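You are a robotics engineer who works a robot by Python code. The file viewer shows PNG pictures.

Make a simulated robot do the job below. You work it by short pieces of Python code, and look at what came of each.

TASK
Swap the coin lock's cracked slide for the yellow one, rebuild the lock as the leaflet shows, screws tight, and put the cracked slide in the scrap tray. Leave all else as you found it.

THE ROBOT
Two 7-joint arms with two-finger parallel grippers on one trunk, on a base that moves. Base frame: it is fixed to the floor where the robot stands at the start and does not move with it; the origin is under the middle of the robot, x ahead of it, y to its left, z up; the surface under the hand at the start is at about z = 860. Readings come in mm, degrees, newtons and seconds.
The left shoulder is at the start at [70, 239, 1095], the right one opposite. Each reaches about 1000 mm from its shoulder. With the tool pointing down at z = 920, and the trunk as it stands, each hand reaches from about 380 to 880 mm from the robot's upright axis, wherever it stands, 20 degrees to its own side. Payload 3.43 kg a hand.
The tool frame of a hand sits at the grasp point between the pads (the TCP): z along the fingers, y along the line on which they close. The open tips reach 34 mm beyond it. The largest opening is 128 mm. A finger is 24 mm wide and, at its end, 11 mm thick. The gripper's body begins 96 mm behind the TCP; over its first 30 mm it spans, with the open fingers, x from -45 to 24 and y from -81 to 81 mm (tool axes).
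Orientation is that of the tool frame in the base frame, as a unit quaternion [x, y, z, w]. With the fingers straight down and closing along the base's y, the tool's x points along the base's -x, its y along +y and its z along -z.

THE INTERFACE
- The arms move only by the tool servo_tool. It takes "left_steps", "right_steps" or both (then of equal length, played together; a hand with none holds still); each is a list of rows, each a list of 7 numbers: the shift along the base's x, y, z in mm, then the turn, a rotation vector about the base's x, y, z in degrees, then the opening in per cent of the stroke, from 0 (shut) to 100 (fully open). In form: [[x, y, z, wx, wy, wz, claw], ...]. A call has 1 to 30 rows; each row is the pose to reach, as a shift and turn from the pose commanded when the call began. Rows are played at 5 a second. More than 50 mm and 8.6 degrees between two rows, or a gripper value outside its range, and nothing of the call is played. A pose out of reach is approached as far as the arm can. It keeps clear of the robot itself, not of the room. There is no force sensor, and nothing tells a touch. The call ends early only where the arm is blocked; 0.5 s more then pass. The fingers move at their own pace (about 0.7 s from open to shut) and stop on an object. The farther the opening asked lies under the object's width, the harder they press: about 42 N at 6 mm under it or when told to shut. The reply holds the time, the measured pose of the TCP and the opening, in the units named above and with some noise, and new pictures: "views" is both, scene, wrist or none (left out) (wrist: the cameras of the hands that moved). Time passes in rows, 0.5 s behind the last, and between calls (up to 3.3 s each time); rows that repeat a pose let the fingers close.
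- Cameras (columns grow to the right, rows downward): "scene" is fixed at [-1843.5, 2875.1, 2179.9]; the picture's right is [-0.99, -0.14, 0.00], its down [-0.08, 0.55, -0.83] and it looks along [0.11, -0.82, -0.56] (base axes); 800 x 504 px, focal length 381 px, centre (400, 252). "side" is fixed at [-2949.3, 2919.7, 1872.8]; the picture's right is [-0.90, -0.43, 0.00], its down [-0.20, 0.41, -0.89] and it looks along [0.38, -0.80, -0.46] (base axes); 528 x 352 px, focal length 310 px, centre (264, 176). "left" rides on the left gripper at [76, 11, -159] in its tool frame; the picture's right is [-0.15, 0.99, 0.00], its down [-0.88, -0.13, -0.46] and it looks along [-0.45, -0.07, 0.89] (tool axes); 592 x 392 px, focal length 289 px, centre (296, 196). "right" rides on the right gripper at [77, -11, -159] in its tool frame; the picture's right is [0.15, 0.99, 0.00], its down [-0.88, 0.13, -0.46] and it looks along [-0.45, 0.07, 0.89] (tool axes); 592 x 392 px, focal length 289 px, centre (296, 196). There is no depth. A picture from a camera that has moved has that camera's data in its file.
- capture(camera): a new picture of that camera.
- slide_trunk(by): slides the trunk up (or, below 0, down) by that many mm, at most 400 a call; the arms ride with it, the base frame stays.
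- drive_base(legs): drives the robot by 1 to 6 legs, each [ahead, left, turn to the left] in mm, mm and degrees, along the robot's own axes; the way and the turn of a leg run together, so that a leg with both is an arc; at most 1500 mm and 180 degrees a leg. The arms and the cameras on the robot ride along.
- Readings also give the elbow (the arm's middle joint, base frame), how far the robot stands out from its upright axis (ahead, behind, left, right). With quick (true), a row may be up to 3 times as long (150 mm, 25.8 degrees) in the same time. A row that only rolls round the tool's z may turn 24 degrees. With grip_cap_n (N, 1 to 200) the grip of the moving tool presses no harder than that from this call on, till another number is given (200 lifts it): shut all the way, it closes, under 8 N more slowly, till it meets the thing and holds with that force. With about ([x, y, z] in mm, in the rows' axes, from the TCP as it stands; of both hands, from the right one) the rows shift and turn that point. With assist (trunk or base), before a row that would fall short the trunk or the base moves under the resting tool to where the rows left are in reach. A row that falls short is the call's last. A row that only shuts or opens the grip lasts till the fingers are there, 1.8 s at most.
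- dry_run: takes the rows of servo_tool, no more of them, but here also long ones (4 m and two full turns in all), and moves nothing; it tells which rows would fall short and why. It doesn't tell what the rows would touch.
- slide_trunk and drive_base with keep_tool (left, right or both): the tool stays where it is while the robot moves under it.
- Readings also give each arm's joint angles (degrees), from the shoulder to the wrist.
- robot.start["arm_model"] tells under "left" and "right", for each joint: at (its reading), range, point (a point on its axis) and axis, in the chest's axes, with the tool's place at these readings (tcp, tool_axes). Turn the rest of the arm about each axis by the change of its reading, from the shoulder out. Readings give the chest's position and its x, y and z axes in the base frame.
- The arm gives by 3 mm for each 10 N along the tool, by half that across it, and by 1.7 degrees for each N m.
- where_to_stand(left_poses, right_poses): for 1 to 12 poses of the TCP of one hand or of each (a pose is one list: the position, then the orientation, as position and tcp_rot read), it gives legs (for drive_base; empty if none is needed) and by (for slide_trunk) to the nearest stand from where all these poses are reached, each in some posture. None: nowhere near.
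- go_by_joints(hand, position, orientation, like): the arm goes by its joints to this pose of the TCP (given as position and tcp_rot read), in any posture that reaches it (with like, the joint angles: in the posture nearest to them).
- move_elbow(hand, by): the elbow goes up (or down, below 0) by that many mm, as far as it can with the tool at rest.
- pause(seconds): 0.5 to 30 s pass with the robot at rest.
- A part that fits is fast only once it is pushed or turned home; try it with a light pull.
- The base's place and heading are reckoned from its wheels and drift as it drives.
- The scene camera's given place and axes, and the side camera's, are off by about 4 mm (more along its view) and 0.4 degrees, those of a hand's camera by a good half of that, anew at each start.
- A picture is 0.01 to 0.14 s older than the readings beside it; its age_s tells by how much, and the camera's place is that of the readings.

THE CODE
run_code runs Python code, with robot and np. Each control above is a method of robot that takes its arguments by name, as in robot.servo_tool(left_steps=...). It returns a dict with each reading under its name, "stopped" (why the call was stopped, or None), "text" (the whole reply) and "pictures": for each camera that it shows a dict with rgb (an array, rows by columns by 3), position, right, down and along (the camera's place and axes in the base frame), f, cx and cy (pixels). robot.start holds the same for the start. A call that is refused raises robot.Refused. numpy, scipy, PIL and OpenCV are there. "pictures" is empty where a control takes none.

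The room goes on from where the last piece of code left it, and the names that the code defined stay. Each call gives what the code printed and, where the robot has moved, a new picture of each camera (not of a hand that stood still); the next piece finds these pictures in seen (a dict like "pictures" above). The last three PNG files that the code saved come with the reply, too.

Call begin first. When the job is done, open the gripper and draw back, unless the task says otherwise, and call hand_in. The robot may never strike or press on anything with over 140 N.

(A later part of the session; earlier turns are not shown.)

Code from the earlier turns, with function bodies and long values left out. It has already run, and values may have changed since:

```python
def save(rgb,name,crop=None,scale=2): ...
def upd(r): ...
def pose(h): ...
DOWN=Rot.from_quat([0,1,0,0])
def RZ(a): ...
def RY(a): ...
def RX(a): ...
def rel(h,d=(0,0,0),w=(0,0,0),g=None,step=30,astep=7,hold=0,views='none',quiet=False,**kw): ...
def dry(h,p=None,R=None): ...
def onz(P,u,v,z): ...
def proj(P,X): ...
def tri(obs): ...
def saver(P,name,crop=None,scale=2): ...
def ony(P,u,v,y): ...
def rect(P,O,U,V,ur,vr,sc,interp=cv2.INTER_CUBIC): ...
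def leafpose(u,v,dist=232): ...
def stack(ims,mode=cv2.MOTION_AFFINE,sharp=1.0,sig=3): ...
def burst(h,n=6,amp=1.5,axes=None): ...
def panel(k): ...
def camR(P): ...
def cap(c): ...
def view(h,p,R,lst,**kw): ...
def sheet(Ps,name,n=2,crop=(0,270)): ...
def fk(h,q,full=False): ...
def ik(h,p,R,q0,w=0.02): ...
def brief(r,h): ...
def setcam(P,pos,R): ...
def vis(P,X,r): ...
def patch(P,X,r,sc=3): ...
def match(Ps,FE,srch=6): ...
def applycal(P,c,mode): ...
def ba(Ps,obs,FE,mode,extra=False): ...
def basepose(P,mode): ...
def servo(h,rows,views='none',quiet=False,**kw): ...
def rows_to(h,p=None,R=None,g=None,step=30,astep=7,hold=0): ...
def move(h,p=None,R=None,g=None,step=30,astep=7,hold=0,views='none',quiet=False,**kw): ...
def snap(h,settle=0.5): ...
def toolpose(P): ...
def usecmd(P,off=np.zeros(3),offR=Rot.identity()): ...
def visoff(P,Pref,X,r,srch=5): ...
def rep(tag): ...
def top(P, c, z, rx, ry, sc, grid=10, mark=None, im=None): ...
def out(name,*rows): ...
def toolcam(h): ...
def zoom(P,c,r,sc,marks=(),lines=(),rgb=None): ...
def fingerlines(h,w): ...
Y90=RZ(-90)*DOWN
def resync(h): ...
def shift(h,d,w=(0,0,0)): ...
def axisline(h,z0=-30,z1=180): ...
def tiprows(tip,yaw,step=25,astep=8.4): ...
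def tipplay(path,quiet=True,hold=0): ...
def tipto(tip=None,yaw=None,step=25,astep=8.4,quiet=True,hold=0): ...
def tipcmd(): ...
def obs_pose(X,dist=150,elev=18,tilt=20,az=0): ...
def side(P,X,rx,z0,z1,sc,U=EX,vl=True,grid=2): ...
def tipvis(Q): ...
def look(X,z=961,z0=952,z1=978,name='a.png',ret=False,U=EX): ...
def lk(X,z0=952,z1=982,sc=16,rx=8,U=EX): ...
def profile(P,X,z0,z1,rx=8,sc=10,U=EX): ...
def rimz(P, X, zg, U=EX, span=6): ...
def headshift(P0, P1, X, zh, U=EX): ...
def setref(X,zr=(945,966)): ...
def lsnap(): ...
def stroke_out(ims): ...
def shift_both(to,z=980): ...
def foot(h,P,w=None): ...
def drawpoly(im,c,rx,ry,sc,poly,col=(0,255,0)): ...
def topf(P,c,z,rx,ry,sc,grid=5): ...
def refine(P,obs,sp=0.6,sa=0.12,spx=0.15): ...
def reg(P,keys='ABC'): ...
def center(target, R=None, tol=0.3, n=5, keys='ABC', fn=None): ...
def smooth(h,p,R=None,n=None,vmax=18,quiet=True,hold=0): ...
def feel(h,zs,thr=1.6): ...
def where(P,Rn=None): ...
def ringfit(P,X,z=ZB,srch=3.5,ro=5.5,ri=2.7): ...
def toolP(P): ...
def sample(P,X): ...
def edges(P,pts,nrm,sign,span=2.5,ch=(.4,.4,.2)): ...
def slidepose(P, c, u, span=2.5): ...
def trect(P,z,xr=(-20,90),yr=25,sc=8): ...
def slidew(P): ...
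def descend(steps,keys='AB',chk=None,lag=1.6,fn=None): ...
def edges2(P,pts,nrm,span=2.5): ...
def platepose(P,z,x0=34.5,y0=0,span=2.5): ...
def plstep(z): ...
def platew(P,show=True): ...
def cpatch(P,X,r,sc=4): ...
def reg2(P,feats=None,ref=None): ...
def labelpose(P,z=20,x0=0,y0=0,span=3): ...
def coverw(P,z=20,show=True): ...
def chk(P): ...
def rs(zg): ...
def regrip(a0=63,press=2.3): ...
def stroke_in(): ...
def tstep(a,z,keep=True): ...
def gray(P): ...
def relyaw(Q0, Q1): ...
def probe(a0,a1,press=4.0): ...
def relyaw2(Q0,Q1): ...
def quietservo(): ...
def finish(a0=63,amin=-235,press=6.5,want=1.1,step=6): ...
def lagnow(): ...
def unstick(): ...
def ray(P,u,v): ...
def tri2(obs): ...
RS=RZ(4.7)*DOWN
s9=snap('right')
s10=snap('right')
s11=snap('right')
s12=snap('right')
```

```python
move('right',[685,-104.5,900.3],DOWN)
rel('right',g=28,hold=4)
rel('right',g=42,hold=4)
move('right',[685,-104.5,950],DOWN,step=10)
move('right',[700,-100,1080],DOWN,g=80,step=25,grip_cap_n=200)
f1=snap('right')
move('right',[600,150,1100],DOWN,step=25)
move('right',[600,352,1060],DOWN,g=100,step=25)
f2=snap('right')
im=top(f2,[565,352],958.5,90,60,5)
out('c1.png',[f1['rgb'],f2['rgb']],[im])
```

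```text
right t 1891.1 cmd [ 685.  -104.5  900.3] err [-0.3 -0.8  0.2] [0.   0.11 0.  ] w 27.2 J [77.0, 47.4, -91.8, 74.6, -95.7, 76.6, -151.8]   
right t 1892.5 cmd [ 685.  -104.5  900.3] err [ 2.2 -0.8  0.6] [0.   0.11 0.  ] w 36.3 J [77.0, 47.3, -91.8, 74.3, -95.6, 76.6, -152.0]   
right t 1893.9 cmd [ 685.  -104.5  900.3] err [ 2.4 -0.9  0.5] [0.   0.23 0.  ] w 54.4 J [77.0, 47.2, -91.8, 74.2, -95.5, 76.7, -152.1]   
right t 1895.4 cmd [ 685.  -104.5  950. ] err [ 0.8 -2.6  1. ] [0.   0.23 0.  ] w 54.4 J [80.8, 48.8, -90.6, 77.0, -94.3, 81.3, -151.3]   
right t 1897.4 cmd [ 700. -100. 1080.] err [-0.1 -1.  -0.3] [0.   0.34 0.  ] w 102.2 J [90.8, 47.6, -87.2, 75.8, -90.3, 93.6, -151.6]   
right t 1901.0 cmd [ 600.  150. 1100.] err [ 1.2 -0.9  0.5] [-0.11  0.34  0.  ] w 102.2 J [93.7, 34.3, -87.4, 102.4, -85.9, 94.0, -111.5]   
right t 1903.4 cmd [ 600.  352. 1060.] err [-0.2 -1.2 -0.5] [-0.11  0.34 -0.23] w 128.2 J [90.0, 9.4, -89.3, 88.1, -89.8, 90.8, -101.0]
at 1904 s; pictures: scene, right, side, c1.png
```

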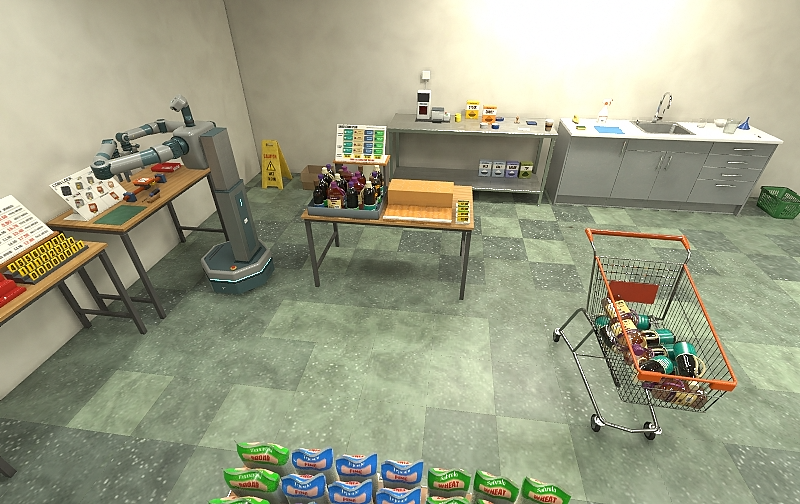

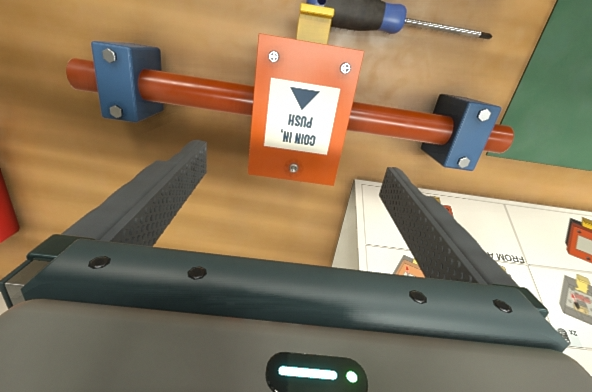

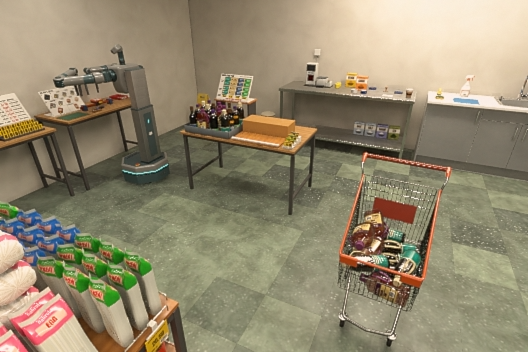

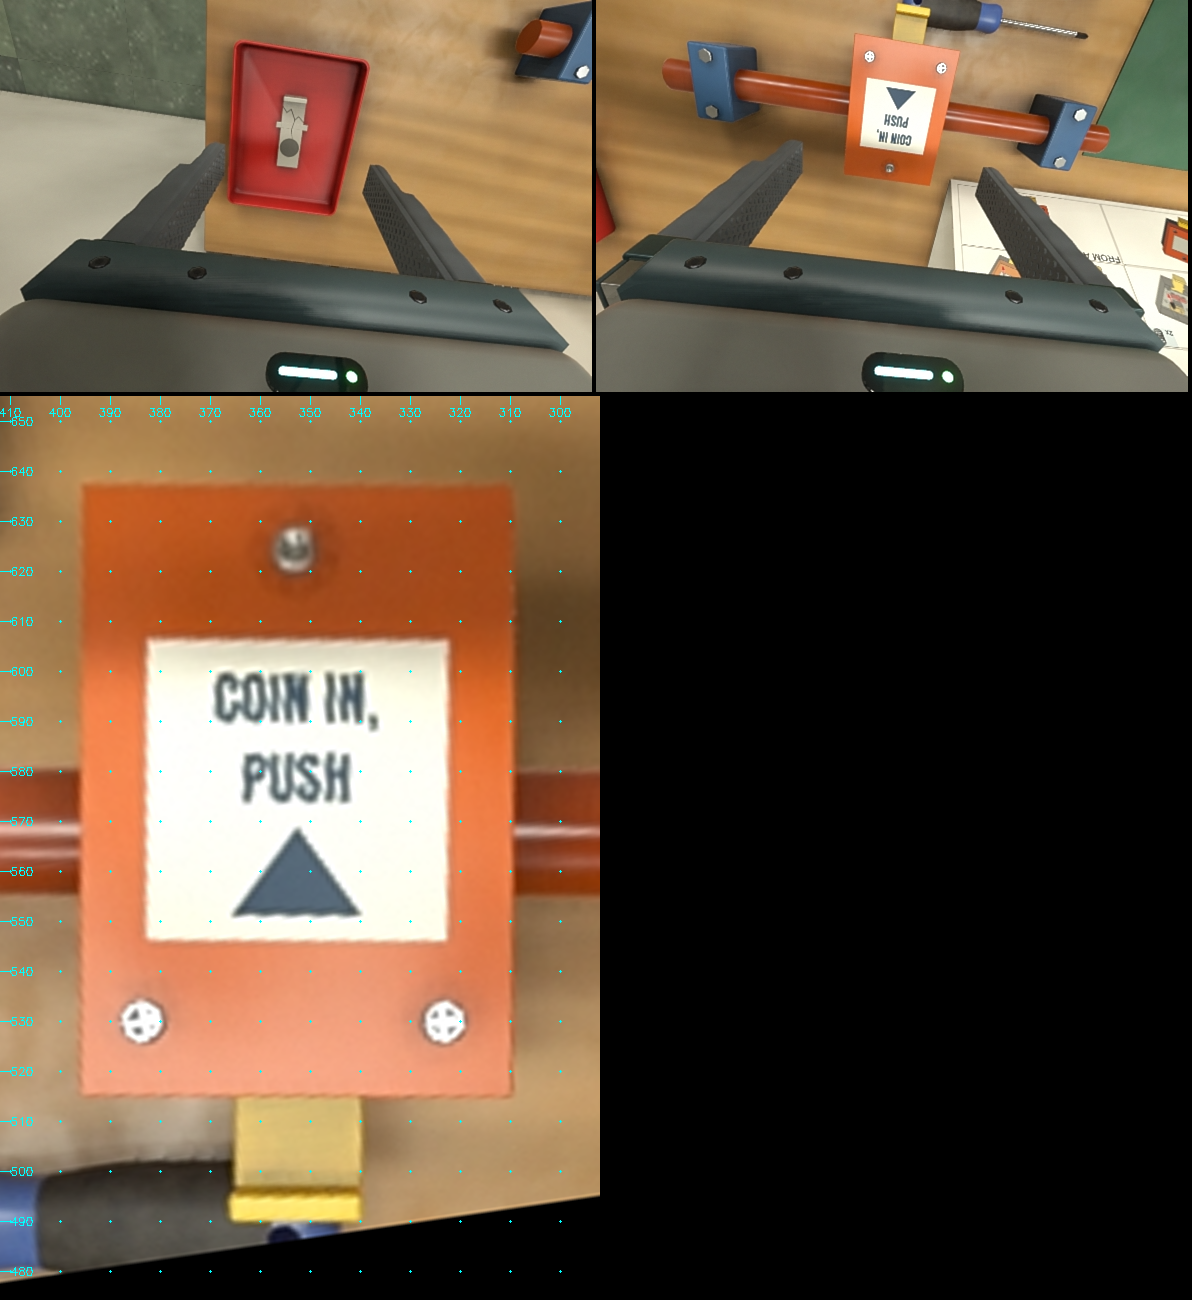

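```python
move('right',[520,150,1150],DOWN,step=25)
move('right',[480,60,1180],DOWN,step=25)
move('left',[450,620,1150],Y90,g=100,step=25)
robot.pause(seconds=2)
g1=snap('right'); g2=snap('left')
out('c1.png',[g1['rgb'],g2['rgb']])
```

```text
right t 1906.5 cmd [ 520.  150. 1150.] err [ 2.1 -1.6  0.1] [ 0.    0.11 -0.11] w 128.2 J [97.1, 37.9, -83.5, 116.7, -80.1, 97.0, -100.1]   
right t 1908.2 cmd [ 480.   60. 1180.] err [1.1 0.4 0.9] [0.11 0.11 0.  ] w 128.2 J [100.7, 51.2, -80.9, 124.0, -74.5, 100.3, -105.1]   
left t 1909.2 cmd [ 450.  620. 1150.] err [-1.3 -2.1  0.7] [ 0.16 -0.16 -0.08] w 127.8 J [90.1, 62.8, -71.6, 129.5, 101.6, -104.0, -22.1]
at 1912 s; pictures: scene, right, left, side, c1.png
```

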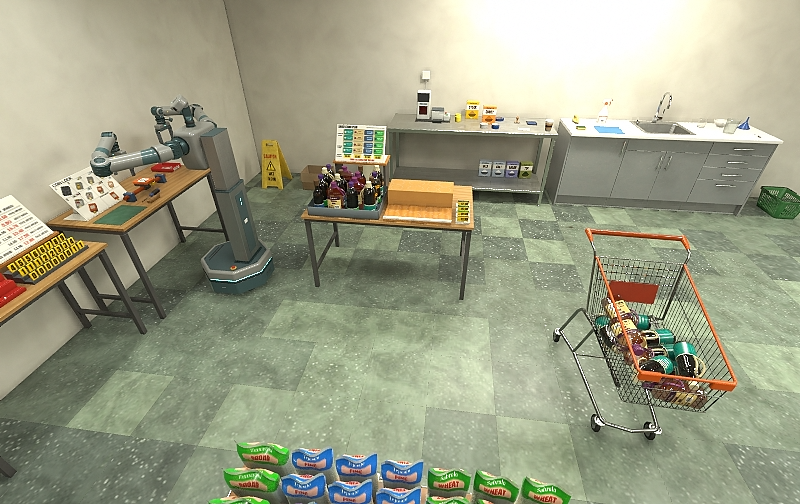

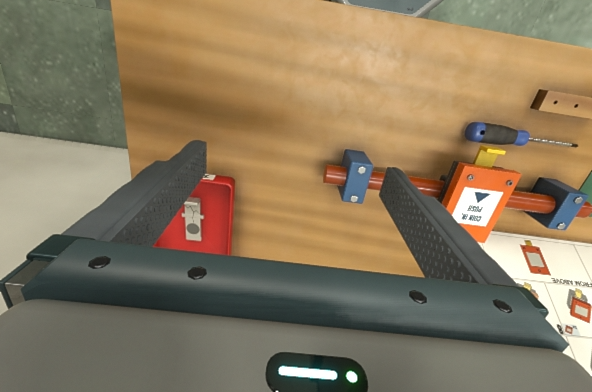

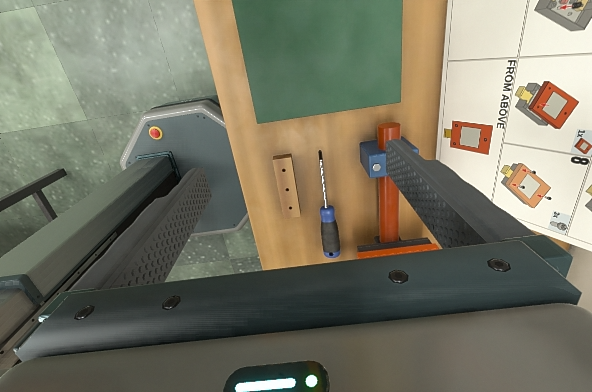

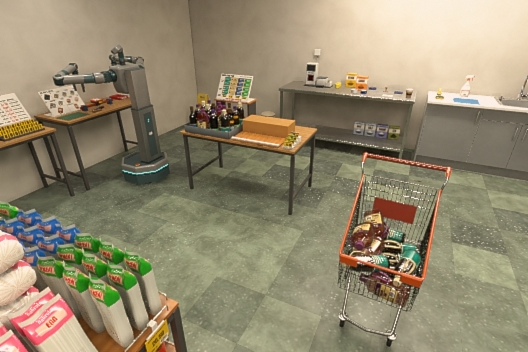

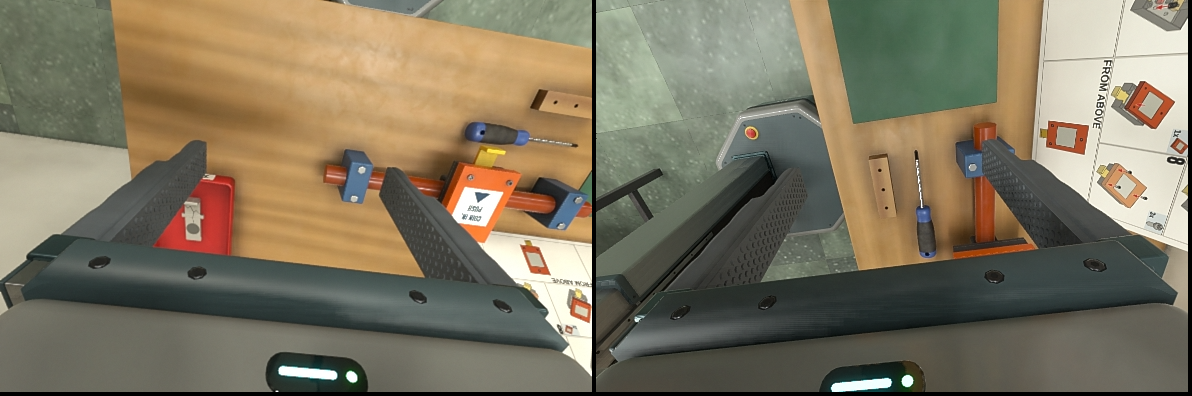

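Request:
hand_in()

```text
Handed in.
```

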